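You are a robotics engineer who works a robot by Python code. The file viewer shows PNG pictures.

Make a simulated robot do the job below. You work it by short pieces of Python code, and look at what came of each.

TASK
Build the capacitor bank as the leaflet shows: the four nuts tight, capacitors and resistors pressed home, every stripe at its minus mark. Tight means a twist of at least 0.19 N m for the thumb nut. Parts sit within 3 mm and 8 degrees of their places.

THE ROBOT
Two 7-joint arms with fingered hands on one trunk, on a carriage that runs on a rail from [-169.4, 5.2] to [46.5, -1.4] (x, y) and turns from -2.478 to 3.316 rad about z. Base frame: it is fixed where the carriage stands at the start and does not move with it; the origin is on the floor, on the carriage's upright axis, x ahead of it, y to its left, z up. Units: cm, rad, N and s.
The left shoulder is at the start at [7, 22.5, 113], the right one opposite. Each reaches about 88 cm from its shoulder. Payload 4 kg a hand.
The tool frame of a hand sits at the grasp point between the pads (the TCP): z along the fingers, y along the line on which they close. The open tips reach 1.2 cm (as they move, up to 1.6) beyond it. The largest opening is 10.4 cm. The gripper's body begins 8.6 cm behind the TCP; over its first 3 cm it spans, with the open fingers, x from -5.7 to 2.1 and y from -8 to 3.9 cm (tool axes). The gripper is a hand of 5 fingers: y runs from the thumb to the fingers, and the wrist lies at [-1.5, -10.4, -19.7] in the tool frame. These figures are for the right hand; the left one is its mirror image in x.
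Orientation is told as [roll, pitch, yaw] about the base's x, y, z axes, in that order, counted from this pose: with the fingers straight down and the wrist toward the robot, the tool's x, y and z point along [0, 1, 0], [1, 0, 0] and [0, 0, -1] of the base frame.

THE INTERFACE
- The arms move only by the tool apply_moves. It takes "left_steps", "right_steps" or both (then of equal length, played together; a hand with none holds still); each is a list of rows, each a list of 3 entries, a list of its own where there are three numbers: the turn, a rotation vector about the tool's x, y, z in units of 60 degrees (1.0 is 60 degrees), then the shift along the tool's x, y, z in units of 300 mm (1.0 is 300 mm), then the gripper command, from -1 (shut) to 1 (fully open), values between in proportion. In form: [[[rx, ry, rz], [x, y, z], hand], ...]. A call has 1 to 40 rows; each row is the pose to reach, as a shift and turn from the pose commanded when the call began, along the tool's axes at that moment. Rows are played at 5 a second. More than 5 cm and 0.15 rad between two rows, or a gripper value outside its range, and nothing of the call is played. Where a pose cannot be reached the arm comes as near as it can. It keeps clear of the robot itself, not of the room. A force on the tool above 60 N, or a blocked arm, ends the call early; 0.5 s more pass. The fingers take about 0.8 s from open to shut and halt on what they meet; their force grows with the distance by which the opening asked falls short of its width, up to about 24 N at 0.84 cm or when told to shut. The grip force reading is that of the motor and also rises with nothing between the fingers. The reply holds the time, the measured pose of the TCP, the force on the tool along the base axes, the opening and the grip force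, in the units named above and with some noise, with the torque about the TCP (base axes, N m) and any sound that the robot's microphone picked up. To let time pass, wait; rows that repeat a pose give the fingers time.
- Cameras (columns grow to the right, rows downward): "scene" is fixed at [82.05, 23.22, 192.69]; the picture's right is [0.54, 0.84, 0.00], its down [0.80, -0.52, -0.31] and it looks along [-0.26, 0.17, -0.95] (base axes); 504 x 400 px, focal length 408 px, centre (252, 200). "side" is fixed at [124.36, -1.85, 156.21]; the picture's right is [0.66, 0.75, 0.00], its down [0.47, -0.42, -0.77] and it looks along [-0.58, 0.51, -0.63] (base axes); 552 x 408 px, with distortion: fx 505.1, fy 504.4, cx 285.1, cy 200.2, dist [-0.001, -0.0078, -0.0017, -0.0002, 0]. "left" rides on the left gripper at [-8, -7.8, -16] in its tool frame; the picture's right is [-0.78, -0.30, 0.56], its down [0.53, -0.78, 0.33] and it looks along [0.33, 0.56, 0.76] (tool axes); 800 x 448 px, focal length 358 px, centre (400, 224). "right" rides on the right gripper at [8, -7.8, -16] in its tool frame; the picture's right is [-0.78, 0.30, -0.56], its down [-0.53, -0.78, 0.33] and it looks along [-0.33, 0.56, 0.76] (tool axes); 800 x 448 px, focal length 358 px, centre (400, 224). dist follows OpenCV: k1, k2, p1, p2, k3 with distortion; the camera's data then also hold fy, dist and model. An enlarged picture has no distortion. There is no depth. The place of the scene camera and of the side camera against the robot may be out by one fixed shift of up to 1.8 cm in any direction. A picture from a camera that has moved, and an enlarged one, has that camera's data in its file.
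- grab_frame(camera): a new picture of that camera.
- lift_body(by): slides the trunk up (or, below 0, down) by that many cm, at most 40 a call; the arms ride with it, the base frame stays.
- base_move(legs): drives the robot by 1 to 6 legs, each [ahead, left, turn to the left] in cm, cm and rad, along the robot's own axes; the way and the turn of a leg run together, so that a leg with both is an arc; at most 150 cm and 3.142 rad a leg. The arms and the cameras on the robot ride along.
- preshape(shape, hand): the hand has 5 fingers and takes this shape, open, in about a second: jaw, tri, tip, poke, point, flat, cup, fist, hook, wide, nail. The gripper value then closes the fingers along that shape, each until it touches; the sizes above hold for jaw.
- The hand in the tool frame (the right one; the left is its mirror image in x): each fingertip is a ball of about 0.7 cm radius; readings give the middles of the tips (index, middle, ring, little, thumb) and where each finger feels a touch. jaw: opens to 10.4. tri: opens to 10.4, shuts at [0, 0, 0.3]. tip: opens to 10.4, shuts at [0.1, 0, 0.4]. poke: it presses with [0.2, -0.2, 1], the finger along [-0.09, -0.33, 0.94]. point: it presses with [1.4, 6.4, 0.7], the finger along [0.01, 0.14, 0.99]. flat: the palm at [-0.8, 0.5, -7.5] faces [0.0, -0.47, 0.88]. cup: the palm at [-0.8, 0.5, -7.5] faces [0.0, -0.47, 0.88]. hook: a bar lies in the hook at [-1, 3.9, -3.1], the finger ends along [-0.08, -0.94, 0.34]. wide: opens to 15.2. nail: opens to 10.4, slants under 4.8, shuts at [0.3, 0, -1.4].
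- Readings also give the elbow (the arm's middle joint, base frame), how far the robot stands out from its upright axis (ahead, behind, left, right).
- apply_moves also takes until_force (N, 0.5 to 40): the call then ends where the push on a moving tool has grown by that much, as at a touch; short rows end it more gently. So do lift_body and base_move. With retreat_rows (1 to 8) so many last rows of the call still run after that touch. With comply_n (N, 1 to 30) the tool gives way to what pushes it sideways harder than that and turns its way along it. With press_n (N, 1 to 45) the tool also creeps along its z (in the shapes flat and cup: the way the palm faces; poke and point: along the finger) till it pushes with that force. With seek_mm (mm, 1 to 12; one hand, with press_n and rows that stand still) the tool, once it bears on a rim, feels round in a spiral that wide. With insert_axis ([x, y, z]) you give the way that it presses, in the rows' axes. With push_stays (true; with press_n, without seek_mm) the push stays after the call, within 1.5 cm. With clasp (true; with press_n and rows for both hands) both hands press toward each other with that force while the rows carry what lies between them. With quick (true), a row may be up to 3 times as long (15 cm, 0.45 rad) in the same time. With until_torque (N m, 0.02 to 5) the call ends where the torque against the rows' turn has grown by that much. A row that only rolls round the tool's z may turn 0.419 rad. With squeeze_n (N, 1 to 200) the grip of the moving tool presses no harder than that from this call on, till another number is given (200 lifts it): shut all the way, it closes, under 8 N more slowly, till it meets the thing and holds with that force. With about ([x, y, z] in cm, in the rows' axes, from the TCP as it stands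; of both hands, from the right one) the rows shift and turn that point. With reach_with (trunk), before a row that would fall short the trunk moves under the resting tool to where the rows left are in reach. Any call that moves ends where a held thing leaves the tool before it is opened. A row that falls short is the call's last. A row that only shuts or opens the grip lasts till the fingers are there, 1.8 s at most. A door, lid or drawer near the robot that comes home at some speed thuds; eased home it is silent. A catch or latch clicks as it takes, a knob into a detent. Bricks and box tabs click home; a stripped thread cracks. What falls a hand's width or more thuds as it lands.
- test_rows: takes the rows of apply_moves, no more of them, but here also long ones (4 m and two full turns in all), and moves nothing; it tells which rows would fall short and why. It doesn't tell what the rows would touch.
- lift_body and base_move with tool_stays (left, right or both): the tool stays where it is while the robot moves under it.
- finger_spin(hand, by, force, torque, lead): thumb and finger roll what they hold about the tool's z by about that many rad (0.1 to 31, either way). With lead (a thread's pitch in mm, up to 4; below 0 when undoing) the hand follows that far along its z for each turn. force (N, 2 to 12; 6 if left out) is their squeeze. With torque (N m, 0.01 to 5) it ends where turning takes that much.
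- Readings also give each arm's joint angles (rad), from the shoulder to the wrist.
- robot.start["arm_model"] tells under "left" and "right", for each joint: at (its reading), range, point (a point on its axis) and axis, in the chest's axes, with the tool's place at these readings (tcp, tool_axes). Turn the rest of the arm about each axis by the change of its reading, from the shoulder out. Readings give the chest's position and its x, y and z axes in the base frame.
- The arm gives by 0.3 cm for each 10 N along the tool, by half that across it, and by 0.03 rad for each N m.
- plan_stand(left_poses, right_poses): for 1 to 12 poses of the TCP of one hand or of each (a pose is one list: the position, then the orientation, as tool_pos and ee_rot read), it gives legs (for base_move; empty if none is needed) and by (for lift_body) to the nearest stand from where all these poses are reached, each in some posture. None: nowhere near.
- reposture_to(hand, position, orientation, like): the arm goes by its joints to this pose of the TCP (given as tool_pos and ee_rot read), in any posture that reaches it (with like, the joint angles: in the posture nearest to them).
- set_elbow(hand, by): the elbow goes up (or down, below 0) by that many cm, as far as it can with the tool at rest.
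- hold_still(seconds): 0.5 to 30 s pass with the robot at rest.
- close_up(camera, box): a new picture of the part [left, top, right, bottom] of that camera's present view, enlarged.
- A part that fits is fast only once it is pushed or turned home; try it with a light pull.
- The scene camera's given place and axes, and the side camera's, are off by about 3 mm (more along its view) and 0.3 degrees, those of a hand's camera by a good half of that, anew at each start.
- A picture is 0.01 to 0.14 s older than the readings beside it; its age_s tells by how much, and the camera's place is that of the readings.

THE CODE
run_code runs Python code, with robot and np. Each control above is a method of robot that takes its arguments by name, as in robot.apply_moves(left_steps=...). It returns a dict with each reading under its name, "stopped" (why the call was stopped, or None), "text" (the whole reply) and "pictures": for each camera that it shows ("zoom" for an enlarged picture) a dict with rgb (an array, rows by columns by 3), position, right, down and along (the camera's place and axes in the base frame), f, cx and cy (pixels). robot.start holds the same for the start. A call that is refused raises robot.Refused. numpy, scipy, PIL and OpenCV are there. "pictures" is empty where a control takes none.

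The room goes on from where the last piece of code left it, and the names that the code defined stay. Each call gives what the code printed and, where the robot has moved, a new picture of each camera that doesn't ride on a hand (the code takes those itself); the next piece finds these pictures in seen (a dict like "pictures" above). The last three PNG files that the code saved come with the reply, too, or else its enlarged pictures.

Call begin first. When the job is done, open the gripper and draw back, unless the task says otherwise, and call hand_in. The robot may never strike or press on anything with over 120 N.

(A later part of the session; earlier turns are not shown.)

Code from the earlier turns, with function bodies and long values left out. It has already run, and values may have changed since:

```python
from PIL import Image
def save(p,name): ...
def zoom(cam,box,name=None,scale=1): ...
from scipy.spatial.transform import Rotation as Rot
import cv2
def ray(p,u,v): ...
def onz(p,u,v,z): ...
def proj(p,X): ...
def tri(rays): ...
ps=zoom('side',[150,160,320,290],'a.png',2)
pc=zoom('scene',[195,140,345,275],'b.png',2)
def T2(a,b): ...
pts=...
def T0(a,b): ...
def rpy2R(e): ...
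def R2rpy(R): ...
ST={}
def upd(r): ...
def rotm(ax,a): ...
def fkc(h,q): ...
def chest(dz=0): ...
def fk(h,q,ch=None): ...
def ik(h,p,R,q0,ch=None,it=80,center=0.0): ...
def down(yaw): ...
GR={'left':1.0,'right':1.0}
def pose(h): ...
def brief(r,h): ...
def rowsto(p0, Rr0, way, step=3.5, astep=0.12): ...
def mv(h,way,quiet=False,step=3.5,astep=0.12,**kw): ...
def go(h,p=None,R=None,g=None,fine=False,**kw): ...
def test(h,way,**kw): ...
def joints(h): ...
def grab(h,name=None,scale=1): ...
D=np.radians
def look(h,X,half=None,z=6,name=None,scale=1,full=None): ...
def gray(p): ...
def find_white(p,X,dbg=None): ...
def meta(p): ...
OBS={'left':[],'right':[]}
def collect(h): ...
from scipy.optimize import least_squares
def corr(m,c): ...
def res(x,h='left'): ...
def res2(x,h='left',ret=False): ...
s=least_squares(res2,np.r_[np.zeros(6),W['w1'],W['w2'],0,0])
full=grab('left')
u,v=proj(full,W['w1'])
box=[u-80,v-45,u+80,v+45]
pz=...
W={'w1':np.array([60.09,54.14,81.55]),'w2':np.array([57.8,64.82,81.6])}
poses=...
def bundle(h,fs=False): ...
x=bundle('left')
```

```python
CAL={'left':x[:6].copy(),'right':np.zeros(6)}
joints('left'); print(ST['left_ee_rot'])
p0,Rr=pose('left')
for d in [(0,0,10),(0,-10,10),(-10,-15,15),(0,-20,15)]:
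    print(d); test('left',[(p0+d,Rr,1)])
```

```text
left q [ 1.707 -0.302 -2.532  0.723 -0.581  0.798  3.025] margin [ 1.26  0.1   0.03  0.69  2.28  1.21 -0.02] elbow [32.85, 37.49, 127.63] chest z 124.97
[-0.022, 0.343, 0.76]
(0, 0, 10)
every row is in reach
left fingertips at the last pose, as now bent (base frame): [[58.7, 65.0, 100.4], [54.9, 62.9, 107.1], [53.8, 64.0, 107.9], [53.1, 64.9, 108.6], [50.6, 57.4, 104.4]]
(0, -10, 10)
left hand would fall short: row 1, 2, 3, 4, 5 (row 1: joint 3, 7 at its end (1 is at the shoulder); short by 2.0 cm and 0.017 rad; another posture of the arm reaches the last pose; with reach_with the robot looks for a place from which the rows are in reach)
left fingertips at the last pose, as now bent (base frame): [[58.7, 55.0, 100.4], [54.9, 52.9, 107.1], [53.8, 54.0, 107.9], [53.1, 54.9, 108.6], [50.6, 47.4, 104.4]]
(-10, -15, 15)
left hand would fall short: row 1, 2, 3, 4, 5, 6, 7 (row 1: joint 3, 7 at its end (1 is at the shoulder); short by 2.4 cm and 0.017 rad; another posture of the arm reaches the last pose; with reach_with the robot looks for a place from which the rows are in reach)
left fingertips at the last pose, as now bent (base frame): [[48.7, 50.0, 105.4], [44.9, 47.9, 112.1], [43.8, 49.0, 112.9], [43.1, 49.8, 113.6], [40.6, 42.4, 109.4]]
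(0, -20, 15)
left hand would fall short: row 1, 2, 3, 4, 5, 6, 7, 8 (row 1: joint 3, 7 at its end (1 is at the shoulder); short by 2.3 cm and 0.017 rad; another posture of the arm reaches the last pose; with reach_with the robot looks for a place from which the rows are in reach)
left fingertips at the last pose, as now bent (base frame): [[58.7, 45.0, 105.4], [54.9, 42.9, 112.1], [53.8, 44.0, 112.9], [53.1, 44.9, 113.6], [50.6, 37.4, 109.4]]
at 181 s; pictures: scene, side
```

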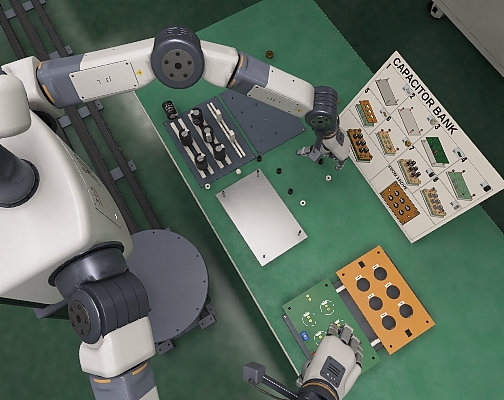

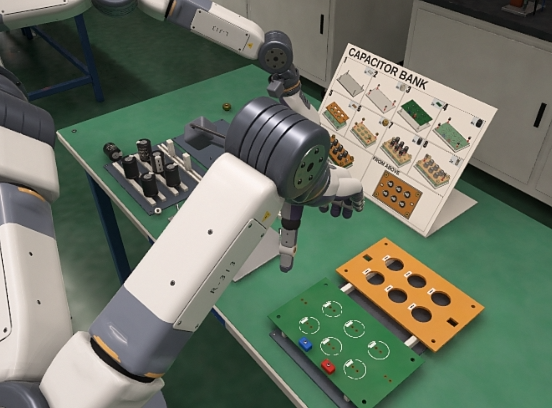

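```python
go('left',p0+[0,0,10],Rr)
r=upd(robot.lift_body(by=17)); brief(r,'left')
QL=[0.892,0.4,-0.948,1.988,0.789,-1.48,0.417]
r=upd(robot.reposture_to(hand='left',position=[42,46,120],orientation=[0,0,float(D(45))],like=QL)); brief(r,'left'); joints('left')
r=upd(robot.lift_body(by=-17)); brief(r,'left'); joints('left')
```

```text
t=184.0 left p=[54.82, 61.42, 102.58] rpy=[-0.021, 0.343, 0.762] F=[-0.5, 0.1, 0.6] T=[-0.03, 0.03, 0.04] w=9.78 ff=0.1 | left joints allow a turn about the tool's z of: [0.524, 0.0]
t=186.9 left p=[54.9, 61.3, 119.55] rpy=[-0.021, 0.342, 0.762] F=[0.1, 0.8, 0.3] T=[0.05, -0.02, -0.01] w=9.78 ff=0.0
t=191.0 left p=[42.01, 45.97, 120.05] rpy=[-0.003, 0.0, 0.784] F=[-0.7, -0.6, -0.2] T=[-0.02, 0.0, -0.01] w=9.78 ff=0.0
left q [ 0.897  0.485 -0.887  2.108  0.867 -1.531  0.442] margin [2.05 0.89 1.68 0.41 2.   0.48 2.56] elbow [7.1, 30.39, 123.71] chest z 142.08
t=193.9 left p=[42.15, 46.04, 103.1] rpy=[-0.003, 0.0, 0.784] F=[0.7, -0.3, 0.0] T=[-0.01, 0.02, 0.02] w=9.78 ff=0.0
left q [ 0.897  0.478 -0.878  2.107  0.867 -1.539  0.438] margin [2.05 0.88 1.69 0.41 2.   0.47 2.56] elbow [7.42, 30.6, 106.73] chest z 125.02
at 194 s; pictures: scene, side
```

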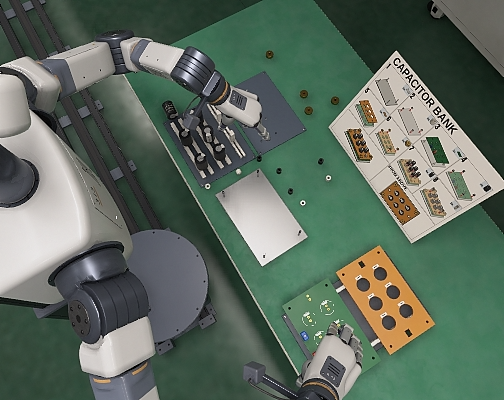

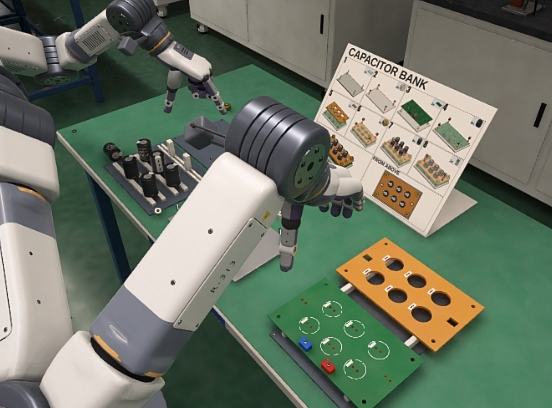

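```python
class Short(Exception): pass
def play(h,rows,quiet=False,check=True,**kw):
    assert len(rows)<=40,len(rows)
    if check:
        t=robot.test_rows(**{h+'_steps':rows})['text']
        if 'every row is in reach' not in t: raise Short(t)
    r=upd(robot.apply_moves(**{h+'_steps':rows},**kw)); GR[h]=rows[-1][2]
    if not quiet or r['stopped'] or 'out of reach' in r['text']: brief(r,h)
    return r
def mv(h,way,quiet=False,step=3.5,astep=0.12,**kw):
    p0,Rr0=pose(h)
    return play(h,rowsto(p0,Rr0,way,step,astep),quiet,**kw)
def go(h,p=None,R=None,g=None,**kw):
    p0,Rr0=pose(h)
    return mv(h,[(p0 if p is None else np.asarray(p,float),Rr0 if R is None else R,GR[h] if g is None else g)],**kw)
def rel(h,d,g=None,n=1,**kw):
    p0,Rr0=pose(h)
    return mv(h,[(p0+np.asarray(d,float),Rr0,GR[h] if g is None else g,n)],**kw)
def still(s=0.5): return upd(robot.hold_still(seconds=s))
def cal(p,h):
    return corr(p,CAL[h]) if h in CAL else p
def look(h,X,z=6,name=None,scale=1,full=None):
    p=full or grab(h)
    H,W_=p['rgb'].shape[:2]
    u,v=proj(cal(p,h),X)
    w=W_/z;hh=H/z
    l=np.clip(u-w/2,0,W_-w);t=np.clip(v-hh/2,0,H-hh)
    return cal(zoom(h,[l,t,l+w,t+hh],name,scale),h)
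def img(p): return np.asarray(p['rgb']).astype(np.uint8).copy()
def mosaic(ims,name,cols=2):
    h=max(i.shape[0] for i in ims); w=max(i.shape[1] for i in ims); n=(len(ims)+cols-1)//cols
    M=np.zeros((h*n,w*cols,3),np.uint8)
    for k,i in enumerate(ims): M[(k//cols)*h:(k//cols)*h+i.shape[0],(k%cols)*w:(k%cols)*w+i.shape[1]]=i
    Image.fromarray(M).save(name)
def circ(c,r,ax=(0,0,1),n=48):
    ax=np.array(ax,float); ax/=np.linalg.norm(ax); a=np.cross(ax,[1,0.3,0.1]); a/=np.linalg.norm(a); b=np.cross(ax,a)
    t=np.linspace(0,2*np.pi,n,endpoint=False); return np.array(c)+r*(np.outer(np.cos(t),a)+np.outer(np.sin(t),b))
def draw(im,p,P,col=(255,0,0),closed=True,dots=False,off=(0,0),sc=1):
    uv=(proj(p,np.atleast_2d(P))-off)*sc-0.5
    q=np.round(uv*16).astype(np.int32)
    if dots:
        for a in q: cv2.circle(im,tuple(int(i) for i in a),16,col,-1,cv2.LINE_AA,4)
    else: cv2.polylines(im,[q],closed,col,1,cv2.LINE_AA,4)
    return im
def crop(p,X,half=150,sc=1):
    u,v=proj(p,X); im=img(p); H,W_=im.shape[:2]
    l=int(np.clip(u-half,0,W_-2*half)); t=int(np.clip(v-half,0,H-2*half))
    o=dict(p); sub=im[t:t+2*half,l:l+2*half]
    if sc!=1: sub=cv2.resize(sub,None,fx=sc,fy=sc,interpolation=cv2.INTER_CUBIC)
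    o['rgb']=sub; o['f']=p['f']*sc; o['cx']=(p['cx']-l)*sc; o['cy']=(p['cy']-t)*sc
    return o
try:
    test('right',[(np.array([92,14,95.]),down(D(100)),1)])
except Exception as e: print(e)
SH=np.array([0.35,-0.45,-0.98])
STUD={1:np.array([45.8,36.7,0])+SH,2:np.array([45.75,48.25,0])+SH,3:np.array([66.7,48.2,0])+SH,4:np.array([66.7,36.67,0])+SH}
VS=[]
for p,yaw in [((47,47,99),45),((58,50,98),20),((54,44,96),60)]:
    go('left',p,down(D(yaw)),quiet=True); still(); full=grab('left'); v={}
    for k,X in STUD.items(): v[k]=crop(look('left',[X[0],X[1],83],z=4,full=full),[X[0],X[1],83],200)
    VS.append(v)
mosaic([img(v[k]) for v in VS for k in STUD],'a.png',4)
```

```text
every row is in reach
right fingertips at the last pose, as now bent (base frame): [[90.5, 19.5, 94.6], [92.2, 19.9, 94.5], [93.9, 20.2, 94.9], [95.4, 20.2, 96.8], [93.2, 8.1, 94.8]]
at 211 s; pictures: scene, side, a.png
```

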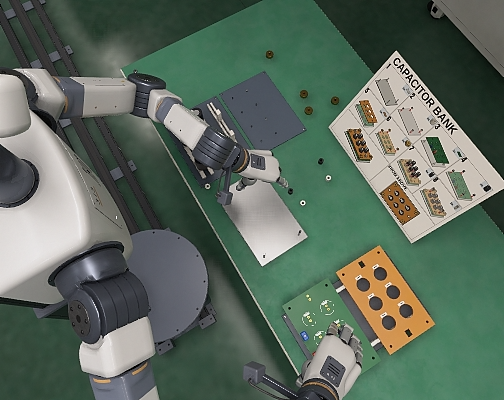

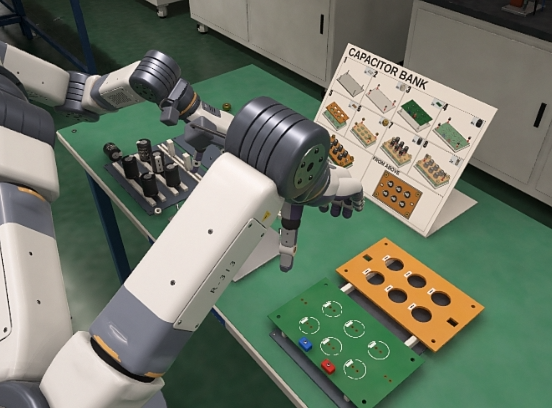

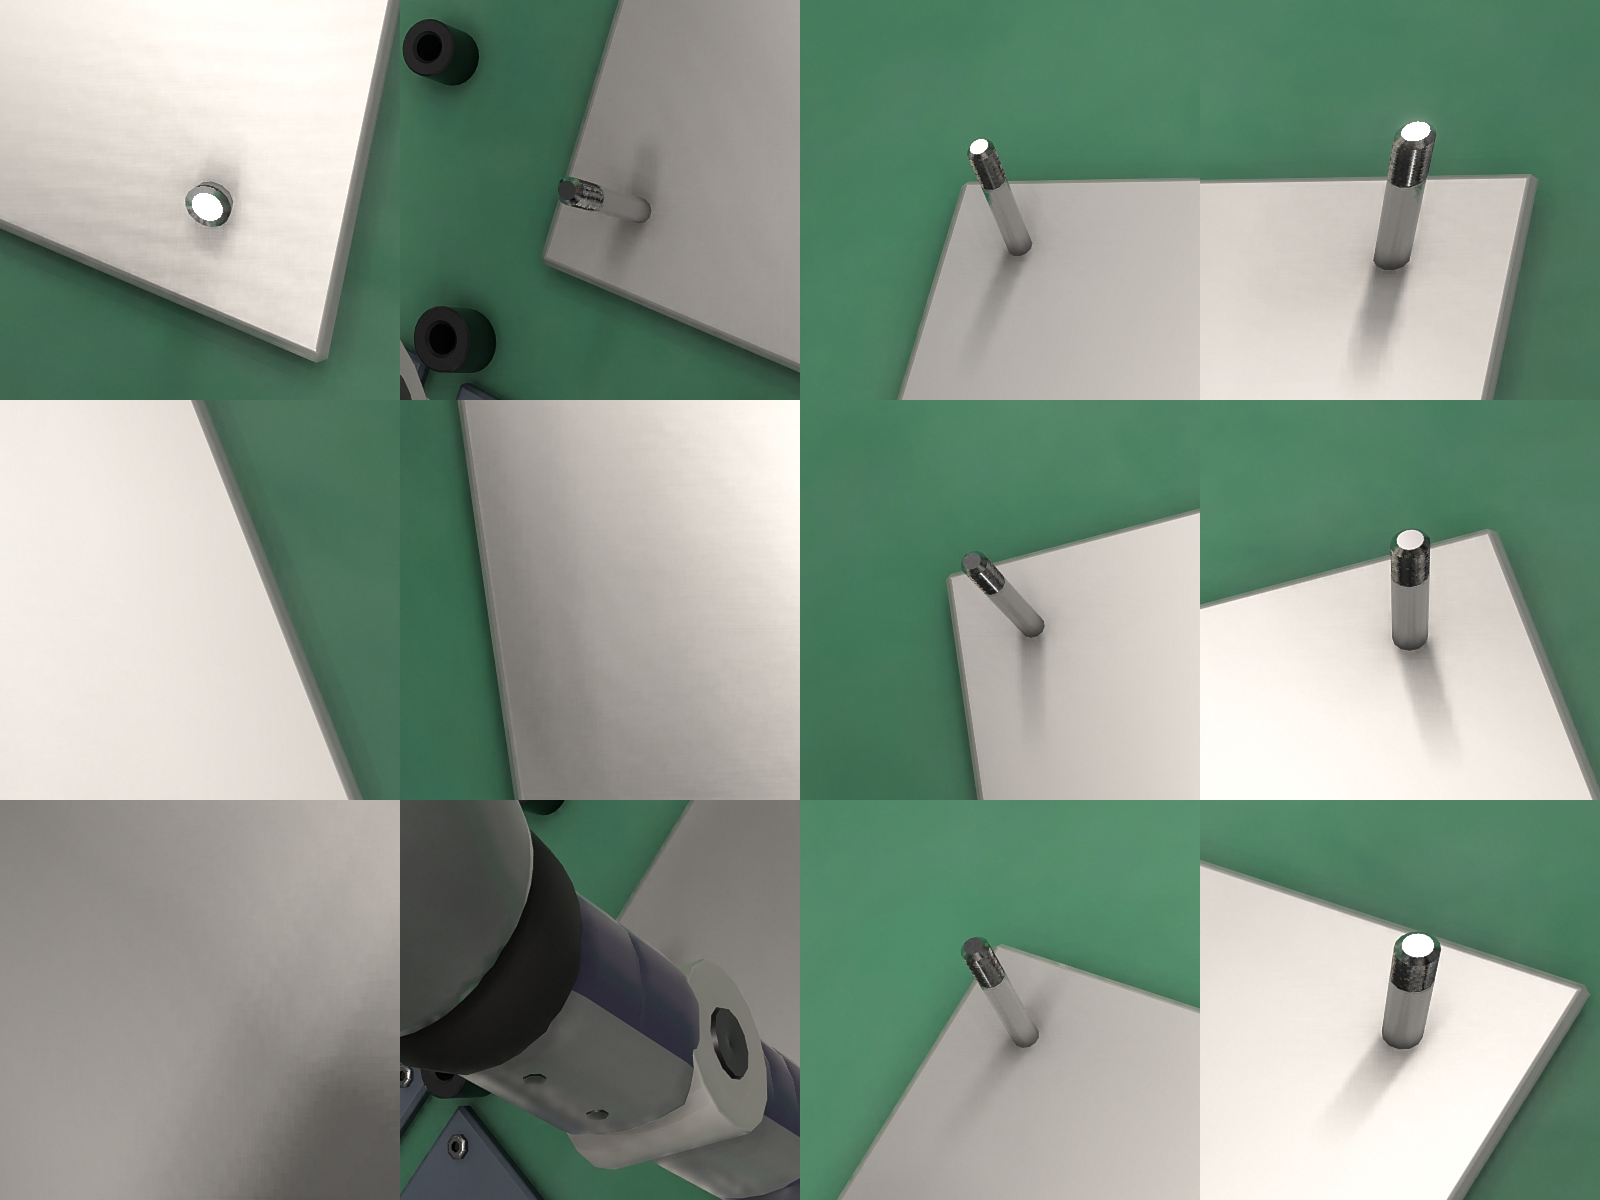

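```python
def TV(lst):
    X,e=tri([ray(p,u,v) for p,u,v in lst]); return X,np.round(e,2)
print('3t',*TV([(VS[0][3],179,147),(VS[1][3],173.5,161),(VS[2][3],174,147)]))
print('4t',*TV([(VS[0][4],216,131),(VS[1][4],210,139.5),(VS[2][4],217.5,145)]))
print('3b',*TV([(VS[0][3],219.5,245),(VS[1][3],232.5,226),(VS[2][3],225.5,236)]))
print('4b',*TV([(VS[0][4],191.5,257),(VS[1][4],210,235),(VS[2][4],202,232)]))
go('right',[92,14,95.],down(D(100))); joints('right')
VS2=[]
W3=np.array([40.754,34.293,82.308])+SH; W4=np.array([41.516,44.286,81.662])+SH
for p,yaw in [((38,46,97),30),((40,38,97),60)]:
    go('left',p,down(D(yaw)),quiet=True); still(); full=grab('left'); v={}
    for k in (1,2): X=STUD[k]; v[k]=crop(look('left',[X[0],X[1],83],z=4,full=full),[X[0],X[1],83],200)
    v['w3']=crop(look('left',W3,z=6,full=full),W3,200); v['w4']=crop(look('left',W4,z=6,full=full),W4,200)
    VS2.append(v)
mosaic([img(v[k]) for v in VS2 for k in v],'a.png',4)
```

```text
3t [67.076 47.654 85.394] [0.08 0.09 0.08]
4t [67.151 36.12  85.306] [0.09 0.09 0.07]
3b [67.08  47.698 80.97 ] [0.07 0.08 0.07]
4b [67.179 36.145 80.822] [0.11 0.11 0.07]
t=214.8 right p=[92.29, 13.9, 94.8] rpy=[-0.003, -0.006, 1.75] F=[-0.2, 0.4, 0.0] T=[-0.01, 0.0, -0.05] w=10.39 ff=0.0 | right joints allow a turn about the tool's z of: [0.698, -2.443]
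right q [-0.869  0.23   1.311  2.288  1.456 -1.487 -0.759] margin [0.28 0.63 1.25 0.23 1.41 0.52 2.24] elbow [76.13, -19.23, 103.6] chest z 124.94
at 225 s; pictures: scene, side, a.png
```

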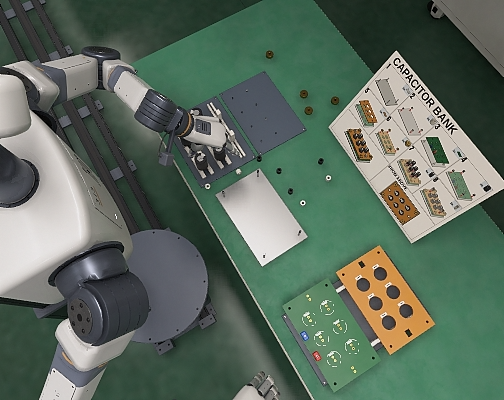

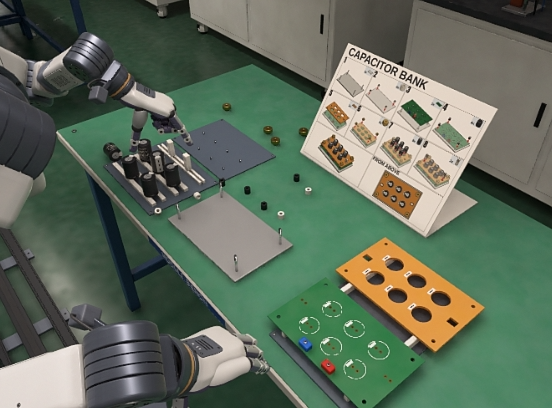

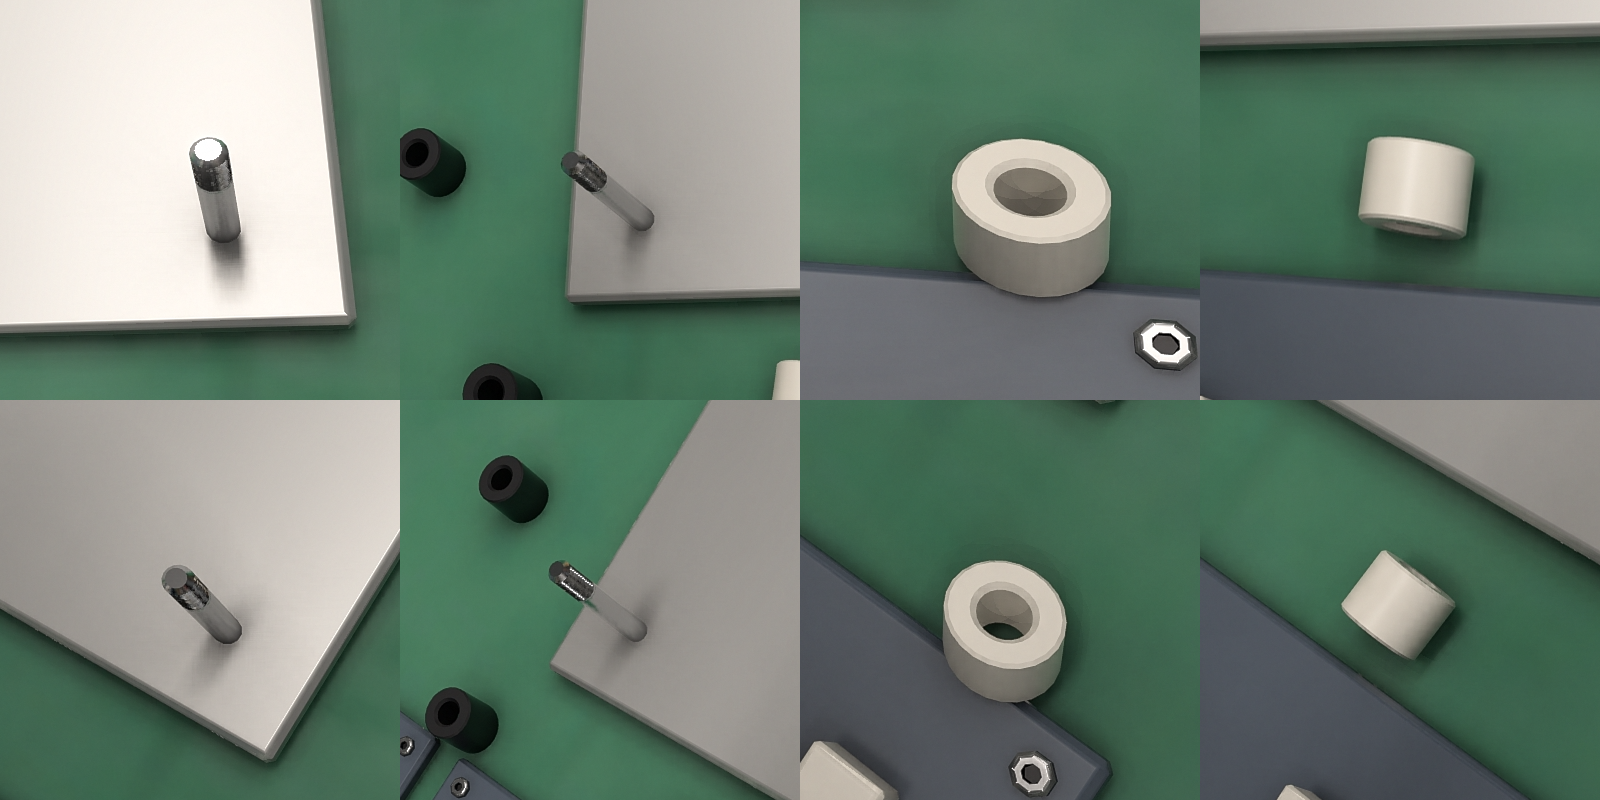

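```python
K={}
K['s1t'],e=TV([(VS[0][1],207.5,207),(VS2[0][1],208.5,150),(VS2[1][1],176.5,178)]); print(K['s1t'],e)
K['s2t'],e=TV([(VS[0][2],167.5,190.5),(VS2[0][2],170,160.5),(VS2[1][2],157,170)]); print(K['s2t'],e)
K['s3t']=np.array([67.076,47.654,85.394]);K['s4t']=np.array([67.151,36.12,85.306])
print('1b',*TV([(VS2[0][1],224,227),(VS2[1][1],227.5,230)]))
print('2b',*TV([(VS[0][2],240,210),(VS2[0][2],243,219),(VS2[1][2],235.5,230.5)]))
K['w3'],e=TV([(VS2[0]['w3'],231.5,188),(VS2[1]['w3'],204.5,212.5)]); print(K['w3'],e)
K['w4'],e=TV([(VS2[0]['w4'],216.5,188),(VS2[1]['w4'],198.5,205)]); print(K['w4'],e)
K['w1']=x[6:9].copy();K['w2']=x[9:12].copy()
for k in K: print(k,K[k]-T2(*pts[k])[0]) if k in pts else None
```

```text
[46.143 36.017 85.585] [0.09 0.08 0.09]
[46.098 47.445 85.694] [0.08 0.06 0.1 ]
1b [46.022 35.927 81.67 ] [0.03 0.03]
2b [46.082 47.413 81.453] [0.1  0.07 0.11]
[41.084 33.55  82.226] [0.03 0.03]
[41.841 43.33  81.648] [0.02 0.02]
s1t [ 0.352 -0.716 -0.557]
s2t [ 0.421 -0.861 -0.307]
s3t [ 0.456 -0.592 -0.763]
s4t [ 0.472 -0.579 -0.845]
w3 [ 0.33  -0.743 -0.082]
w4 [ 0.326 -0.956 -0.014]
w1 [ 0.342 -0.451 -0.97 ]
w2 [ 0.353 -0.449 -0.973]
at 225 s; pictures: none, as the robot has not moved
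```

```python
def uncal(p,h):  # undo CAL
    c=CAL[h]; Rn=np.array([p['right'],p['down'],p['along']]).T; Rc=Rn@Rot.from_rotvec(c[3:]).as_matrix().T
    o=meta(p); o['position']=p['position']-Rc@c[:3]; o['right'],o['down'],o['along']=Rc.T; return o
BO=[]  # (cam, meta, name, uv, sigma_cm)
for k,m,uv in OBS['left']: BO.append(('left',m,k,np.array(uv),0.012))
for k,p,u,v in [('s3t',VS[0][3],179,147),('s3t',VS[1][3],173.5,161),('s3t',VS[2][3],174,147),('s4t',VS[0][4],216,131),('s4t',VS[1][4],210,139.5),('s4t',VS[2][4],217.5,145),
 ('s3b',VS[0][3],219.5,245),('s3b',VS[1][3],232.5,226),('s3b',VS[2][3],225.5,236),('s4b',VS[0][4],191.5,257),('s4b',VS[1][4],210,235),('s4b',VS[2][4],202,232),
 ('s1t',VS[0][1],207.5,207),('s1t',VS2[0][1],208.5,150),('s1t',VS2[1][1],176.5,178),('s2t',VS[0][2],167.5,190.5),('s2t',VS2[0][2],170,160.5),('s2t',VS2[1][2],157,170),
 ('s1b',VS2[0][1],224,227),('s1b',VS2[1][1],227.5,230),('s2b',VS[0][2],240,210),('s2b',VS2[0][2],243,219),('s2b',VS2[1][2],235.5,230.5),
 ('w3',VS2[0]['w3'],231.5,188),('w3',VS2[1]['w3'],204.5,212.5),('w4',VS2[0]['w4'],216.5,188),('w4',VS2[1]['w4'],198.5,205)]:
    BO.append(('left',uncal(p,'left'),k,np.array([u,v]),0.05 if k.endswith('b') else 0.025))
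for k,(a,b) in pts.items():
    BO.append(('side',meta(ps),k,np.array(a)/2,0.06)); BO.append(('scene',meta(pc),k,np.array(b)/2,0.06))
LEV=[['s1t','s2t','s3t','s4t'],['s1b','s2b','s3b','s4b'],['c1','c2','c3','c4'],['w1','w2'],['b1','b2','b3','b4']]
VERT=[('s%dt'%i,'s%db'%i) for i in range(1,5)]
for k,(a,b) in pts.items(): K[k]=T2(a,b)[0]+SH
from scipy.sparse import lil_matrix
def BA():
    names=sorted({o[2] for o in BO}); ni={k:i for i,k in enumerate(names)}; cams=['left','right','side','scene']
    keys=[];vi=[]
    for c,m,k,uv,s in BO:
        if c in('side','scene'): vi.append(-1);continue
        key=np.r_[m['position'],np.array(m['along'])*20]
        j=[i for i,kk in enumerate(keys) if np.abs(kk-key).max()<0.1]
        if not j: keys.append(key); j=[len(keys)-1]
        vi.append(j[0])
    n=len(keys); N=len(names)
    Rc=np.array([np.array([m['right'],m['down'],m['along']],float).T for c,m,k,uv,s in BO]); U,_,Vt=np.linalg.svd(Rc); Rc=U@Vt
    Pc=np.array([o[1]['position'] for o in BO]); F=np.array([o[1]['f'] for o in BO]); CC=np.array([[o[1]['cx'],o[1]['cy']] for o in BO]); UV=np.array([o[3] for o in BO]); SG=np.array([o[4] for o in BO])
    ci=np.array([cams.index(o[0]) for o in BO]); pi=np.array([ni[o[2]] for o in BO]); vi=np.array(vi)
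    def f(x,ret=False):
        c=x[:24].reshape(4,6); X=x[24:24+3*N].reshape(N,3); nu=np.vstack([x[24+3*N:].reshape(n,6),np.zeros(6)])
        P=Pc+np.einsum('nij,nj->ni',Rc,c[ci,:3])+nu[vi,:3]; R=Rc@Rot.from_rotvec(c[ci,3:]+nu[vi,3:]).as_matrix()
        d=np.einsum('nji,nj->ni',R,X[pi]-P); e=(CC+F[:,None]*d[:,:2]/d[:,2:]-UV)*(d[:,2]/F)[:,None]
        if ret: return e
        out=[(e/SG[:,None]).ravel(),(nu[:-1,:3]/0.07).ravel(),(nu[:-1,3:]/0.001).ravel(),(c[:2,:3]/0.25).ravel(),(c[:2,3:]/0.003).ravel(),(c[2:,:3]/1.2).ravel(),(c[2:,3:]/0.006).ravel()]
        for g in LEV: z=X[[ni[k] for k in g],2]; out.append((z-z.mean())/0.01)
        for a,b in VERT: out.append((X[ni[a],:2]-X[ni[b],:2])/0.01)
        return np.concatenate(out)
    s=least_squares(f,np.r_[np.zeros(24),np.array([K[k] for k in names]).ravel(),np.zeros(6*n)],x_scale='jac')
    sd=np.sqrt(np.diag(np.linalg.inv(s.jac.T@s.jac)))
    c=s.x[:24].reshape(4,6)
    for i,k in enumerate(cams): CAL[k]=c[i].copy(); print(k,c[i,:3],np.degrees(c[i,3:]),sd[6*i:6*i+3])
    for k in names: K[k]=s.x[24+3*ni[k]:27+3*ni[k]].copy()
    print('chi2',2*s.cost,'dof',len(s.fun)-len(s.x))
    return names,f(s.x,True),sd[24:24+3*N].reshape(N,3)
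names,e,sd=BA()
for k,s_ in zip(names,sd): print(k,K[k],s_)
```

```text
left [ 0.091  0.03  -0.261] [-0.089  0.244  0.145] [0.067 0.059 0.071]
right [-0.  0. -0.] [-0.  0.  0.] [0.25 0.25 0.25]
side [ 0.161  0.726 -0.483] [-0.152  0.03  -0.068] [0.294 0.306 0.261]
scene [-0.252  1.064  0.322] [ 0.083 -0.196 -0.214] [0.439 0.473 0.254]
chi2 104.5004244565279 dof 186
b1 [55.103 53.111 81.616] [0.078 0.074 0.115]
b2 [48.055 53.849 81.615] [0.084 0.075 0.115]
b3 [52.171 65.995 81.616] [0.086 0.089 0.115]
b4 [41.577 51.106 81.616] [0.092 0.075 0.115]
c1 [44.328 34.126 80.717] [0.09  0.075 0.113]
c2 [44.218 49.558 80.718] [0.087 0.073 0.113]
c3 [68.946 49.629 80.716] [0.076 0.08  0.113]
c4 [69.013 34.309 80.717] [0.083 0.08  0.113]
s1b [46.185 36.042 80.871] [0.053 0.053 0.088]
s1t [46.184 36.043 85.308] [0.052 0.053 0.082]
s2b [46.151 47.64  80.874] [0.05  0.05  0.088]
s2t [46.151 47.639 85.308] [0.05  0.05  0.081]
s3b [67.111 47.691 80.872] [0.055 0.058 0.088]
s3t [67.108 47.689 85.309] [0.055 0.058 0.081]
s4b [67.147 36.11  80.871] [0.059 0.06  0.088]
s4t [67.146 36.109 85.308] [0.059 0.059 0.082]
w1 [60.082 53.993 81.24 ] [0.038 0.037 0.066]
w2 [57.809 64.699 81.243] [0.038 0.038 0.066]
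w3 [41.125 33.615 81.47 ] [0.059 0.058 0.11 ]
w4 [41.906 43.64  80.835] [0.055 0.057 0.105]
at 225 s; pictures: none, as the robot has not moved
```

```python
def gw(w): return float(np.clip(w/10.4*2-1,-1,1))
def tips(h):
    p,R=pose(h); T=np.array(ST[h+'_fingertips']); return T,p+T@R.T
YL=D(30)
go('left',[K['w1'][0],K['w1'][1],95],down(YL),gw(3.0))
go('left',[K['w1'][0],K['w1'][1],85],down(YL),gw(3.0)); still()
print(tips('left')); joints('left')
pz=look('left',K['w1']+[0,0,2],z=2.5); im=img(pz)
draw(im,pz,circ(K['w1'],0.75))
for t in tips('left')[1][[0,4]]: draw(im,pz,circ(t,0.7,t-pz['position']),(255,255,0))
Image.fromarray(im).save('a.png')
look('side',K['w1']+[0,0,2],z=6,name='b.png')
```

```text
t=229.2 left p=[60.16, 54.08, 94.93] rpy=[0.001, 0.005, 0.518] F=[0.5, 0.7, 1.2] T=[0.04, 0.02, 0.01] w=2.89 ff=0.0 | left joints allow a turn about the tool's z of: [1.222, -1.222]
t=230.2 left p=[60.18, 53.83, 85.17] rpy=[-0.01, -0.002, 0.529] F=[-0.5, 0.8, 0.3] T=[0.0, 0.0, 0.01] w=2.89 ff=0.2 | left joints allow a turn about the tool's z of: [1.047, -1.047]
(array([[ 0.04,  2.23,  0.44],
       [ 0.89, -0.41, -4.73],
       [ 2.53, -0.72, -5.43],
       [ 3.65, -0.84, -6.18],
       [-0.01, -2.23,  0.35]]), array([[62.056, 54.98 , 84.774],
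       [59.314, 54.416, 89.93 ],
       [58.211, 55.678, 90.613],
       [57.536, 56.589, 91.351],
       [58.235, 52.679, 84.856]]))
left q [ 0.881  0.002 -1.154  1.216  0.796 -0.995 -0.003] margin [2.03 0.4  1.41 1.18 2.07 1.01 3.  ] elbow [23.46, 32.54, 103.9] chest z 124.91
at 231 s; pictures: scene, side, a.png, b.png
```

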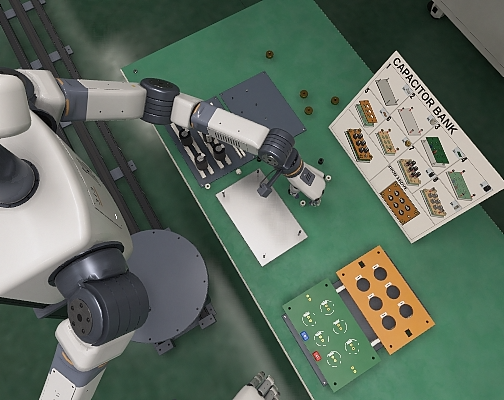

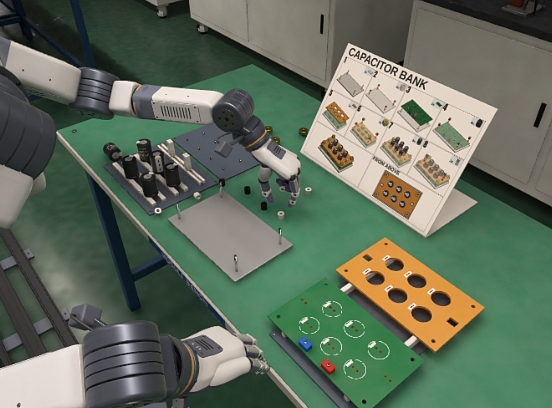

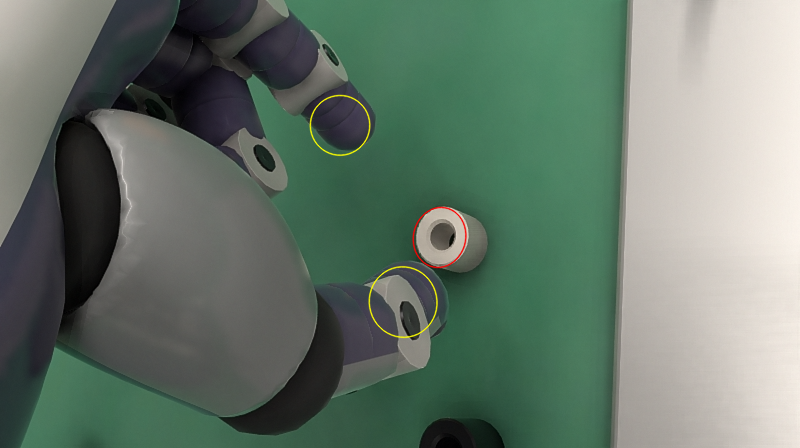

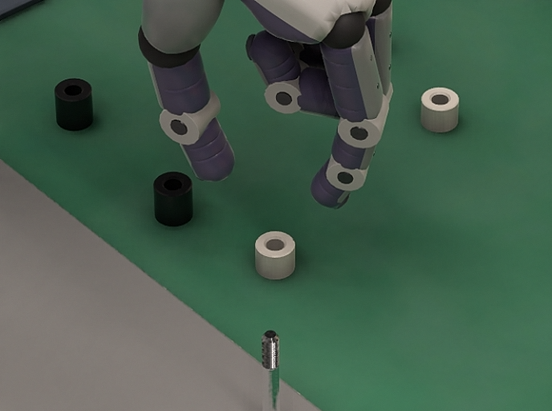

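```python
def see_white(h,X,z=6):
    pz=look(h,X,z=z); uv,a=find_white(pz,X)
    return (None if uv is None else onz(pz,*uv,X[2])),pz
X,pz=see_white('left',K['w1']); p0,Rr=pose('left'); print(X,X-p0)
go('left',[X[0],X[1],82.4],down(YL)); still()
X,pz=see_white('left',K['w1']); p0,Rr=pose('left'); print(X,None if X is None else X-p0); save(pz,'a.png')
```

```text
[60.126 53.883 81.24 ] [-0.024  0.063 -3.97 ]
t=231.3 left p=[60.04, 53.77, 82.38] rpy=[0.008, 0.001, 0.521] F=[0.8, 0.1, 0.4] T=[0.02, 0.03, 0.0] w=2.89 ff=0.0 | left joints allow a turn about the tool's z of: [0.873, -1.047]
[60.218 53.732 81.24 ] [ 0.218 -0.038 -1.14 ]
at 232 s; pictures: scene, side, a.png
```

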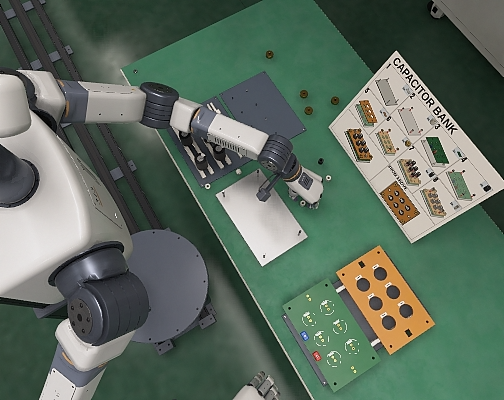

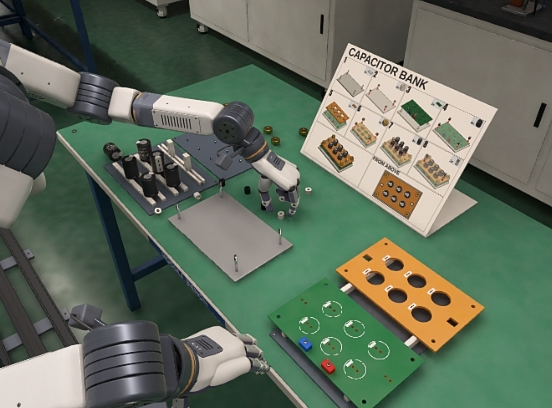

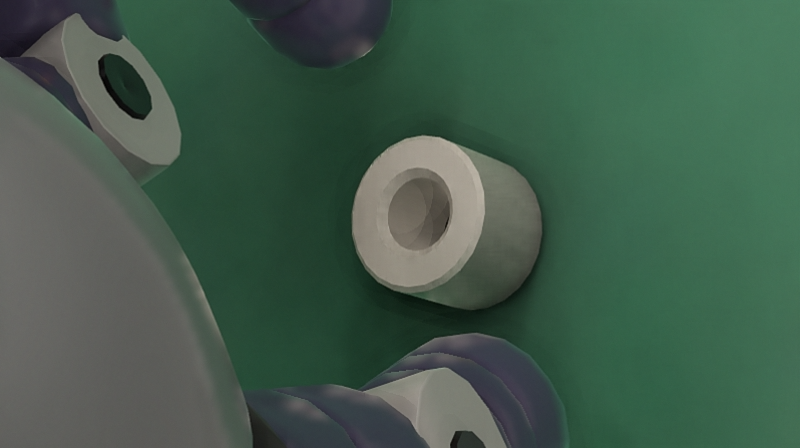

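```python
from scipy.ndimage import map_coordinates, gaussian_filter
from scipy.spatial import ConvexHull
def resample(uv,n,closed=True):
    q=np.vstack([uv,uv[:1]]) if closed else uv
    s=np.r_[0,np.cumsum(np.linalg.norm(np.diff(q,axis=0),axis=1))]; t=np.linspace(0,s[-1],n,endpoint=not closed)
    P=np.stack([np.interp(t,s,q[:,0]),np.interp(t,s,q[:,1])],1)
    T=(np.roll(P,-1,0)-np.roll(P,1,0)) if closed else np.gradient(P,axis=0)
    T/=np.linalg.norm(T,axis=1)[:,None]+1e-9
    return P,np.stack([T[:,1],-T[:,0]],1)
def hull(uv): return uv[ConvexHull(uv).vertices]
def sdist(poly,Q,closed=True):
    A=poly; B=np.roll(poly,-1,0)
    if not closed: A=A[:-1];B=B[:-1]
    E=B-A; L2=(E**2).sum(1)+1e-12
    t=np.clip(((Q[:,None]-A[None])*E[None]).sum(2)/L2,0,1); Dv=Q[:,None]-(A[None]+t[...,None]*E[None]); d2=(Dv**2).sum(2); j=d2.argmin(1); i=np.arange(len(Q))
    return np.sqrt(d2[i,j])*np.sign(Dv[i,j,0]*E[j,1]-Dv[i,j,1]*E[j,0])
def edgefit(views,model,x0,sig,rng=(10,5,3,2),gamma=0.6,minc=2.0,n=90,verbose=False):
    # model(x,p)-> list of 2d polylines (closed) or (poly,closed)
    x=np.array(x0,float); x0=np.array(x0,float); sig=np.array(sig,float)
    IM=[np.stack([gaussian_filter((np.asarray(p['rgb'])[...,c]/255.)**gamma*255,0.8) for c in range(3)]) for p in views]
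    nm=lambda c:(c if isinstance(c,tuple) else (c,True))
    for R_ in rng:
        E=[]
        for p,I in zip(views,IM):
            Ev=[]
            for c in model(x,p):
                c,cl=nm(c); P,N=resample(c,n if cl else n//2,cl); t=np.arange(-R_-1,R_+1.01,0.5)
                Q=P[:,None]+t[None,:,None]*N[:,None]
                V=np.stack([map_coordinates(I[k],[Q[...,1]-0.5,Q[...,0]-0.5],order=1,mode='nearest') for k in range(3)])
                G=np.sqrt(((V[:,:,2:]-V[:,:,:-2])**2).sum(0)); tt=t[1:-1]
                Gw=G*(1-0.4*(tt/(R_+1))**2); j=Gw[:,1:-1].argmax(1)+1; i=np.arange(len(P))
                a,b,cc=G[i,j-1],G[i,j],G[i,j+1]; off=np.clip(0.5*(a-cc)/(a-2*b+cc-1e-9),-1,1)*0.5
                ok=(b>minc)&(b>=a)&(b>=cc)&(P[:,0]>2)&(P[:,1]>2)&(P[:,0]<I.shape[2]-2)&(P[:,1]<I.shape[1]-2)
                Ev.append((P+(tt[j]+off)[:,None]*N)[ok])
            E.append(Ev)
        def f(xx):
            o=[]
            for p,Ev in zip(views,E):
                for c,Q in zip(model(xx,p),Ev):
                    c,cl=nm(c)
                    if len(Q): o.append(sdist(c,Q,cl))
            return np.concatenate(o)
        fs=max(0.5,R_/4)
        def ff(z):
            r=f(x0+z*sig); return np.r_[np.sign(r)*fs*np.sqrt(np.log1p((r/fs)**2)),z*2]
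        s=least_squares(ff,(x-x0)/sig,diff_step=None,max_nfev=15); x=x0+s.x*sig
    r=f(x); q=(float(np.mean(np.abs(r)<1)*len(r)/sum(n if nm(c)[1] else n//2 for p in views for c in model(x,p))),float(np.median(np.abs(r))))
    return x,np.round(q,2)
def overlay(p,model,x,col=(255,0,0),im=None):
    im=img(p) if im is None else im
    for c in model(x,p):
        c,cl=(c if isinstance(c,tuple) else (c,True))
        cv2.polylines(im,[np.round((c-0.5)*16).astype(np.int32)],cl,col,1,cv2.LINE_AA,4)
    return im
def axis2(a,b,base=(0,0,1)):
    base=np.array(base,float); u=np.cross([0,1,0],base) if abs(base[1])<0.9 else np.cross([1,0,0],base); u/=np.linalg.norm(u); v=np.cross(base,u)
    w=base+a*u+b*v; return w/np.linalg.norm(w)
def cylsil(p,top,ax,R,H,ch=0.05):
    return hull(proj(p,np.vstack([circ(top,R-ch,ax),circ(top-ax*ch,R,ax),circ(top-ax*(H-ch),R,ax),circ(top-ax*H,R-ch,ax)])))
def m_sp(x,p):  # top xyz, tilt a,b, R,H,r_in
    ax=axis2(x[3],x[4]); return [cylsil(p,x[:3],ax,x[5],x[6]),proj(p,circ(x[:3]-ax*0.06,x[7],ax))]
xx,q=edgefit([pz],m_sp,np.r_[X,0,0,0.75,1.2,0.34],[0.3,0.3,1e-4,1e-4,1e-4,0.05,0.2,0.05]); print(xx,q)
Image.fromarray(overlay(pz,m_sp,xx)).save('a.png')
pzs=look('side',K['w1'],z=6); save(pzs,'b.png')
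for v in (VS2[0],VS2[1]):
    x3,q=edgefit([v['w3']],m_sp,np.r_[K['w3'],0.25,0,0.75,1.2,0.34],[0.3,0.3,1e-4,0.3,0.3,0.05,0.2,0.05],rng=(14,8,4,2)); print(x3,q)
```

```text
[60.189 53.813 81.24  -0.    -0.     0.751  1.169  0.346] [0.93 0.16]
[41.231 33.555 81.47   0.456 -0.02   0.746  1.189  0.343] [0.97 0.12]
[41.006 33.688 81.47   0.465 -0.015  0.75   1.181  0.345] [0.71 0.14]
at 232 s; pictures: a.png, b.png
```

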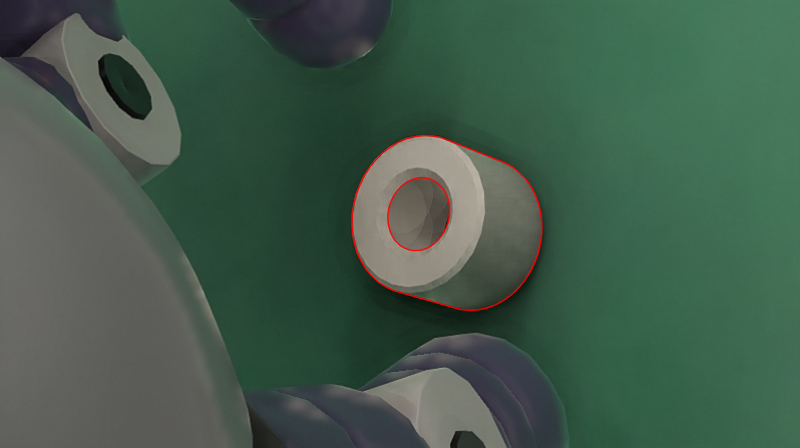

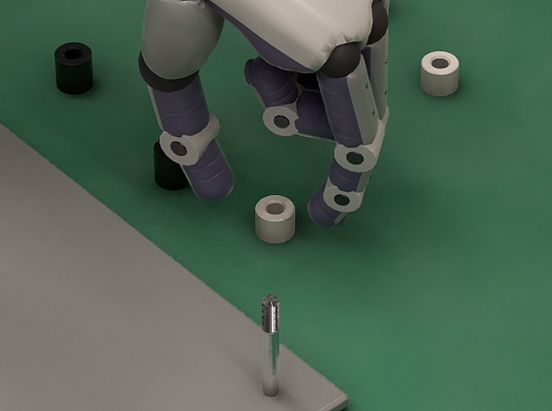

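```python
p0,Rr=pose('left'); d=xx[:3]-p0
rel('left',[d[0],d[1],-0.6])
r=rel('left',[0,0,-1.0],n=10,until_force=2.5)
r=still(1.0); brief(r,'left'); print(r['left_mean force'])
pz=look('left',K['w1'],z=6)
xx,q=edgefit([pz],m_sp,np.r_[K['w1'],0,0,0.748,1.18,0.345],[0.3,0.3,0.3,1e-4,1e-4,1e-4,0.05,0.02],rng=(25,12,5,2)); print(xx,q,xx[:3]-pose('left')[0])
Image.fromarray(overlay(pz,m_sp,xx)).save('a.png')
```

```text
t=232.3 left p=[60.11, 53.79, 81.77] rpy=[0.008, 0.002, 0.522] F=[0.2, 0.8, 0.0] T=[-0.02, -0.01, 0.01] w=2.89 ff=0.1 | left joints allow a turn about the tool's z of: [0.873, -1.047]
t=234.6 left p=[60.3, 53.89, 81.27] rpy=[0.01, 0.001, 0.522] F=[-0.2, 0.1, 0.2] T=[0.02, 0.02, -0.01] w=3.01 ff=0.1 STOP:stopped in row 9 (left hand): the force on the tool changed by as much as was asked; the commanded pose now lies on the row's line, as far along as the tool got | left_touch: [[-0.37, 2.45, 1.15], -, -, -, -] / left joints allow a turn about the tool's z of: [0.873, -0.873] / stopped in row 9 (left hand): the force on the tool changed by as much as was asked; the commanded pose now lies on the row's line, as far along as the tool got
t=235.6 left p=[60.31, 53.91, 81.27] rpy=[0.01, 0.001, 0.522] F=[-0.6, 0.5, 0.4] T=[0.01, -0.02, 0.01] w=3.01 ff=0.0
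[-0.19, 0.1, 0.74]
[60.099 53.953 81.221 -0.    -0.     0.748  1.166  0.346] [0.9  0.18] [-0.211  0.043 -0.049]
at 236 s; pictures: scene, side, a.png
```

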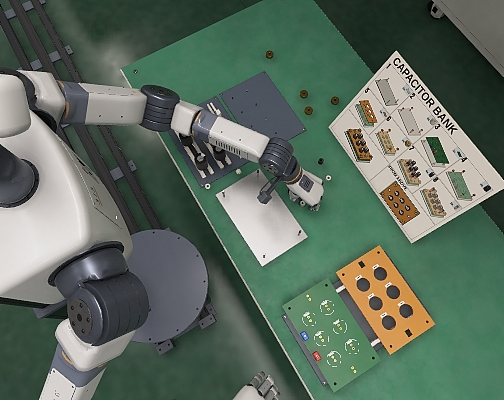

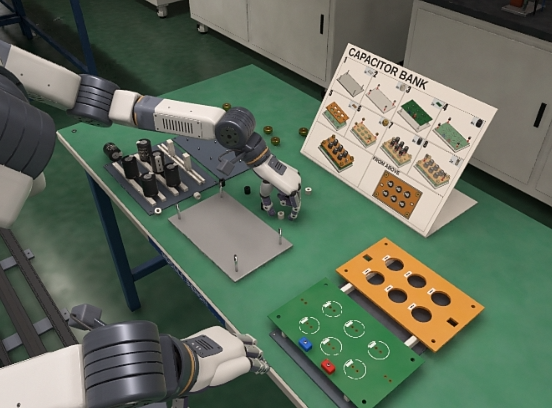

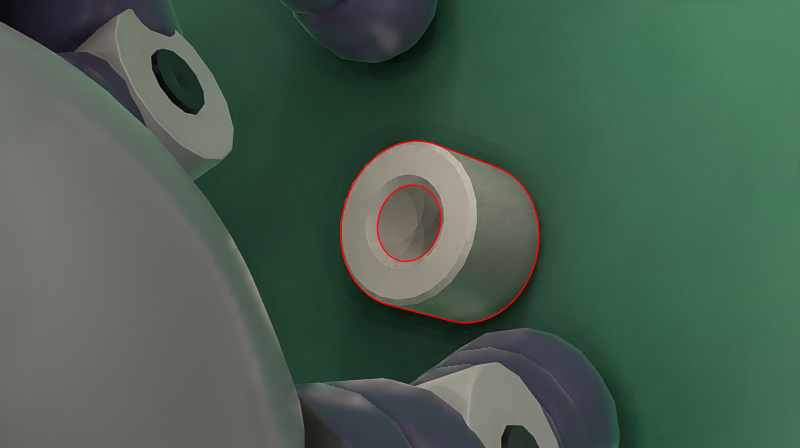

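```python
def intool(h,X):
    p0,Rr=pose(h); return Rr.T@(np.asarray(X)-p0)
def fit_sp(h,X,H=1.17,tilt=False,rng=(25,12,5,2),name='a.png',sig=0.3,pz=None,R=0.748,rin=0.345,**kw):
    pz=pz or look(h,X,z=6); t=0.15 if tilt else 1e-4
    xx,q=edgefit([pz],m_sp,np.r_[X,0,0,R,H,rin],[sig,sig,sig,t,t,1e-4,0.01,0.005],rng=rng,**kw)
    if name: Image.fromarray(overlay(pz,m_sp,xx)).save(name)
    print('fit',xx[:5],q,'in tool',intool(h,xx[:3]),'d',xx[:3]-pose(h)[0])
    return xx,q
rel('left',[-0.13,0.03,0.1]); still()
xx,q=fit_sp('left',K['w1'])
```

```text
t=236.2 left p=[60.21, 53.9, 81.45] rpy=[0.01, 0.001, 0.522] F=[0.6, 0.4, 0.7] T=[0.03, -0.01, 0.0] w=3.07 ff=0.0 | left joints allow a turn about the tool's z of: [0.873, -1.047]
fit [60.106 53.991 81.341 -0.    -0.   ] [0.96 0.22] in tool [ 0.108 -0.046  0.11 ] d [-0.094  0.071 -0.109]
at 237 s; pictures: scene, side, a.png
```

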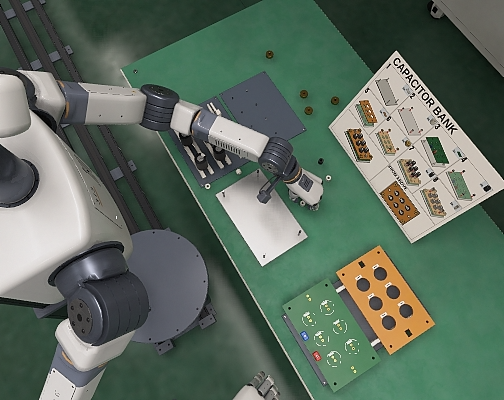

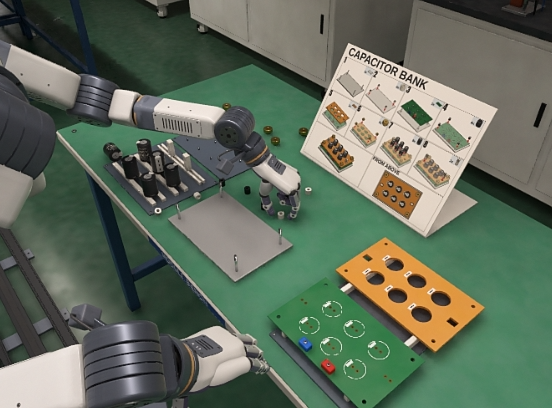

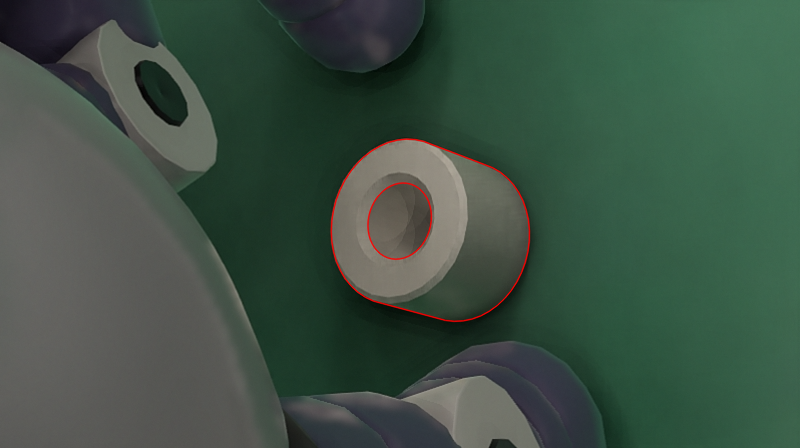

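```python
def grip(h,g,n=1,**kw):
    return play(h,[[[0,0,0],[0,0,0],float(g)]]*n,check=False,**kw)
r=grip('left',-1,squeeze_n=6); r=still(); brief(r,'left'); print(tips('left')[0])
xx,q=fit_sp('left',xx[:3],tilt=True,name='a.png')
for i in range(3): rel('left',[0,0,0.8],quiet=True)
r=still(); brief(r,'left')
xx,q=fit_sp('left',xx[:3]+[0,0,2.4],tilt=True,name='b.png')
look('side',xx[:3],name='c.png')
```

```text
t=238.2 left p=[60.2, 53.91, 81.45] rpy=[0.01, 0.001, 0.522] F=[-0.2, 0.1, 0.8] T=[0.0, -0.01, 0.0] w=0.72 ff=5.7 | left_touch: [[0.1, 0.5, 0.35], -, -, -, [0.23, -0.75, 0.28]] / left joints allow a turn about the tool's z of: [0.873, -1.047]
t=238.7 left p=[60.21, 53.91, 81.45] rpy=[0.01, 0.001, 0.522] F=[-0.2, -0.1, 0.5] T=[-0.01, 0.0, -0.01] w=0.60 ff=5.7 | left_touch: [[0.09, 0.47, 0.37], -, -, -, [0.21, -0.81, 0.34]]
[[-0.06  0.94  0.43]
 [ 0.88 -0.43 -5.58]
 [ 2.41 -0.75 -6.29]
 [ 3.61 -0.69 -6.78]
 [-0.01 -1.3   0.33]]
fit [60.041 53.873 81.355  0.041 -0.378] [0.17 0.92] in tool [ 0.051 -0.165  0.095] d [-0.169 -0.037 -0.095]
t=241.1 left p=[60.14, 53.98, 83.7] rpy=[0.01, 0.001, 0.522] F=[0.7, 0.2, -0.5] T=[-0.01, 0.01, -0.01] w=0.76 ff=5.7 | left_touch: [[0.08, 0.43, 0.39], -, -, -, [0.13, -0.8, 0.32]]
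fit [60.001 54.037 83.826  0.065  0.023] [0.67 0.19] in tool [ 0.121 -0.092 -0.124] d [-0.139  0.057  0.126]
at 241 s; pictures: scene, side, a.png, b.png, c.png
```

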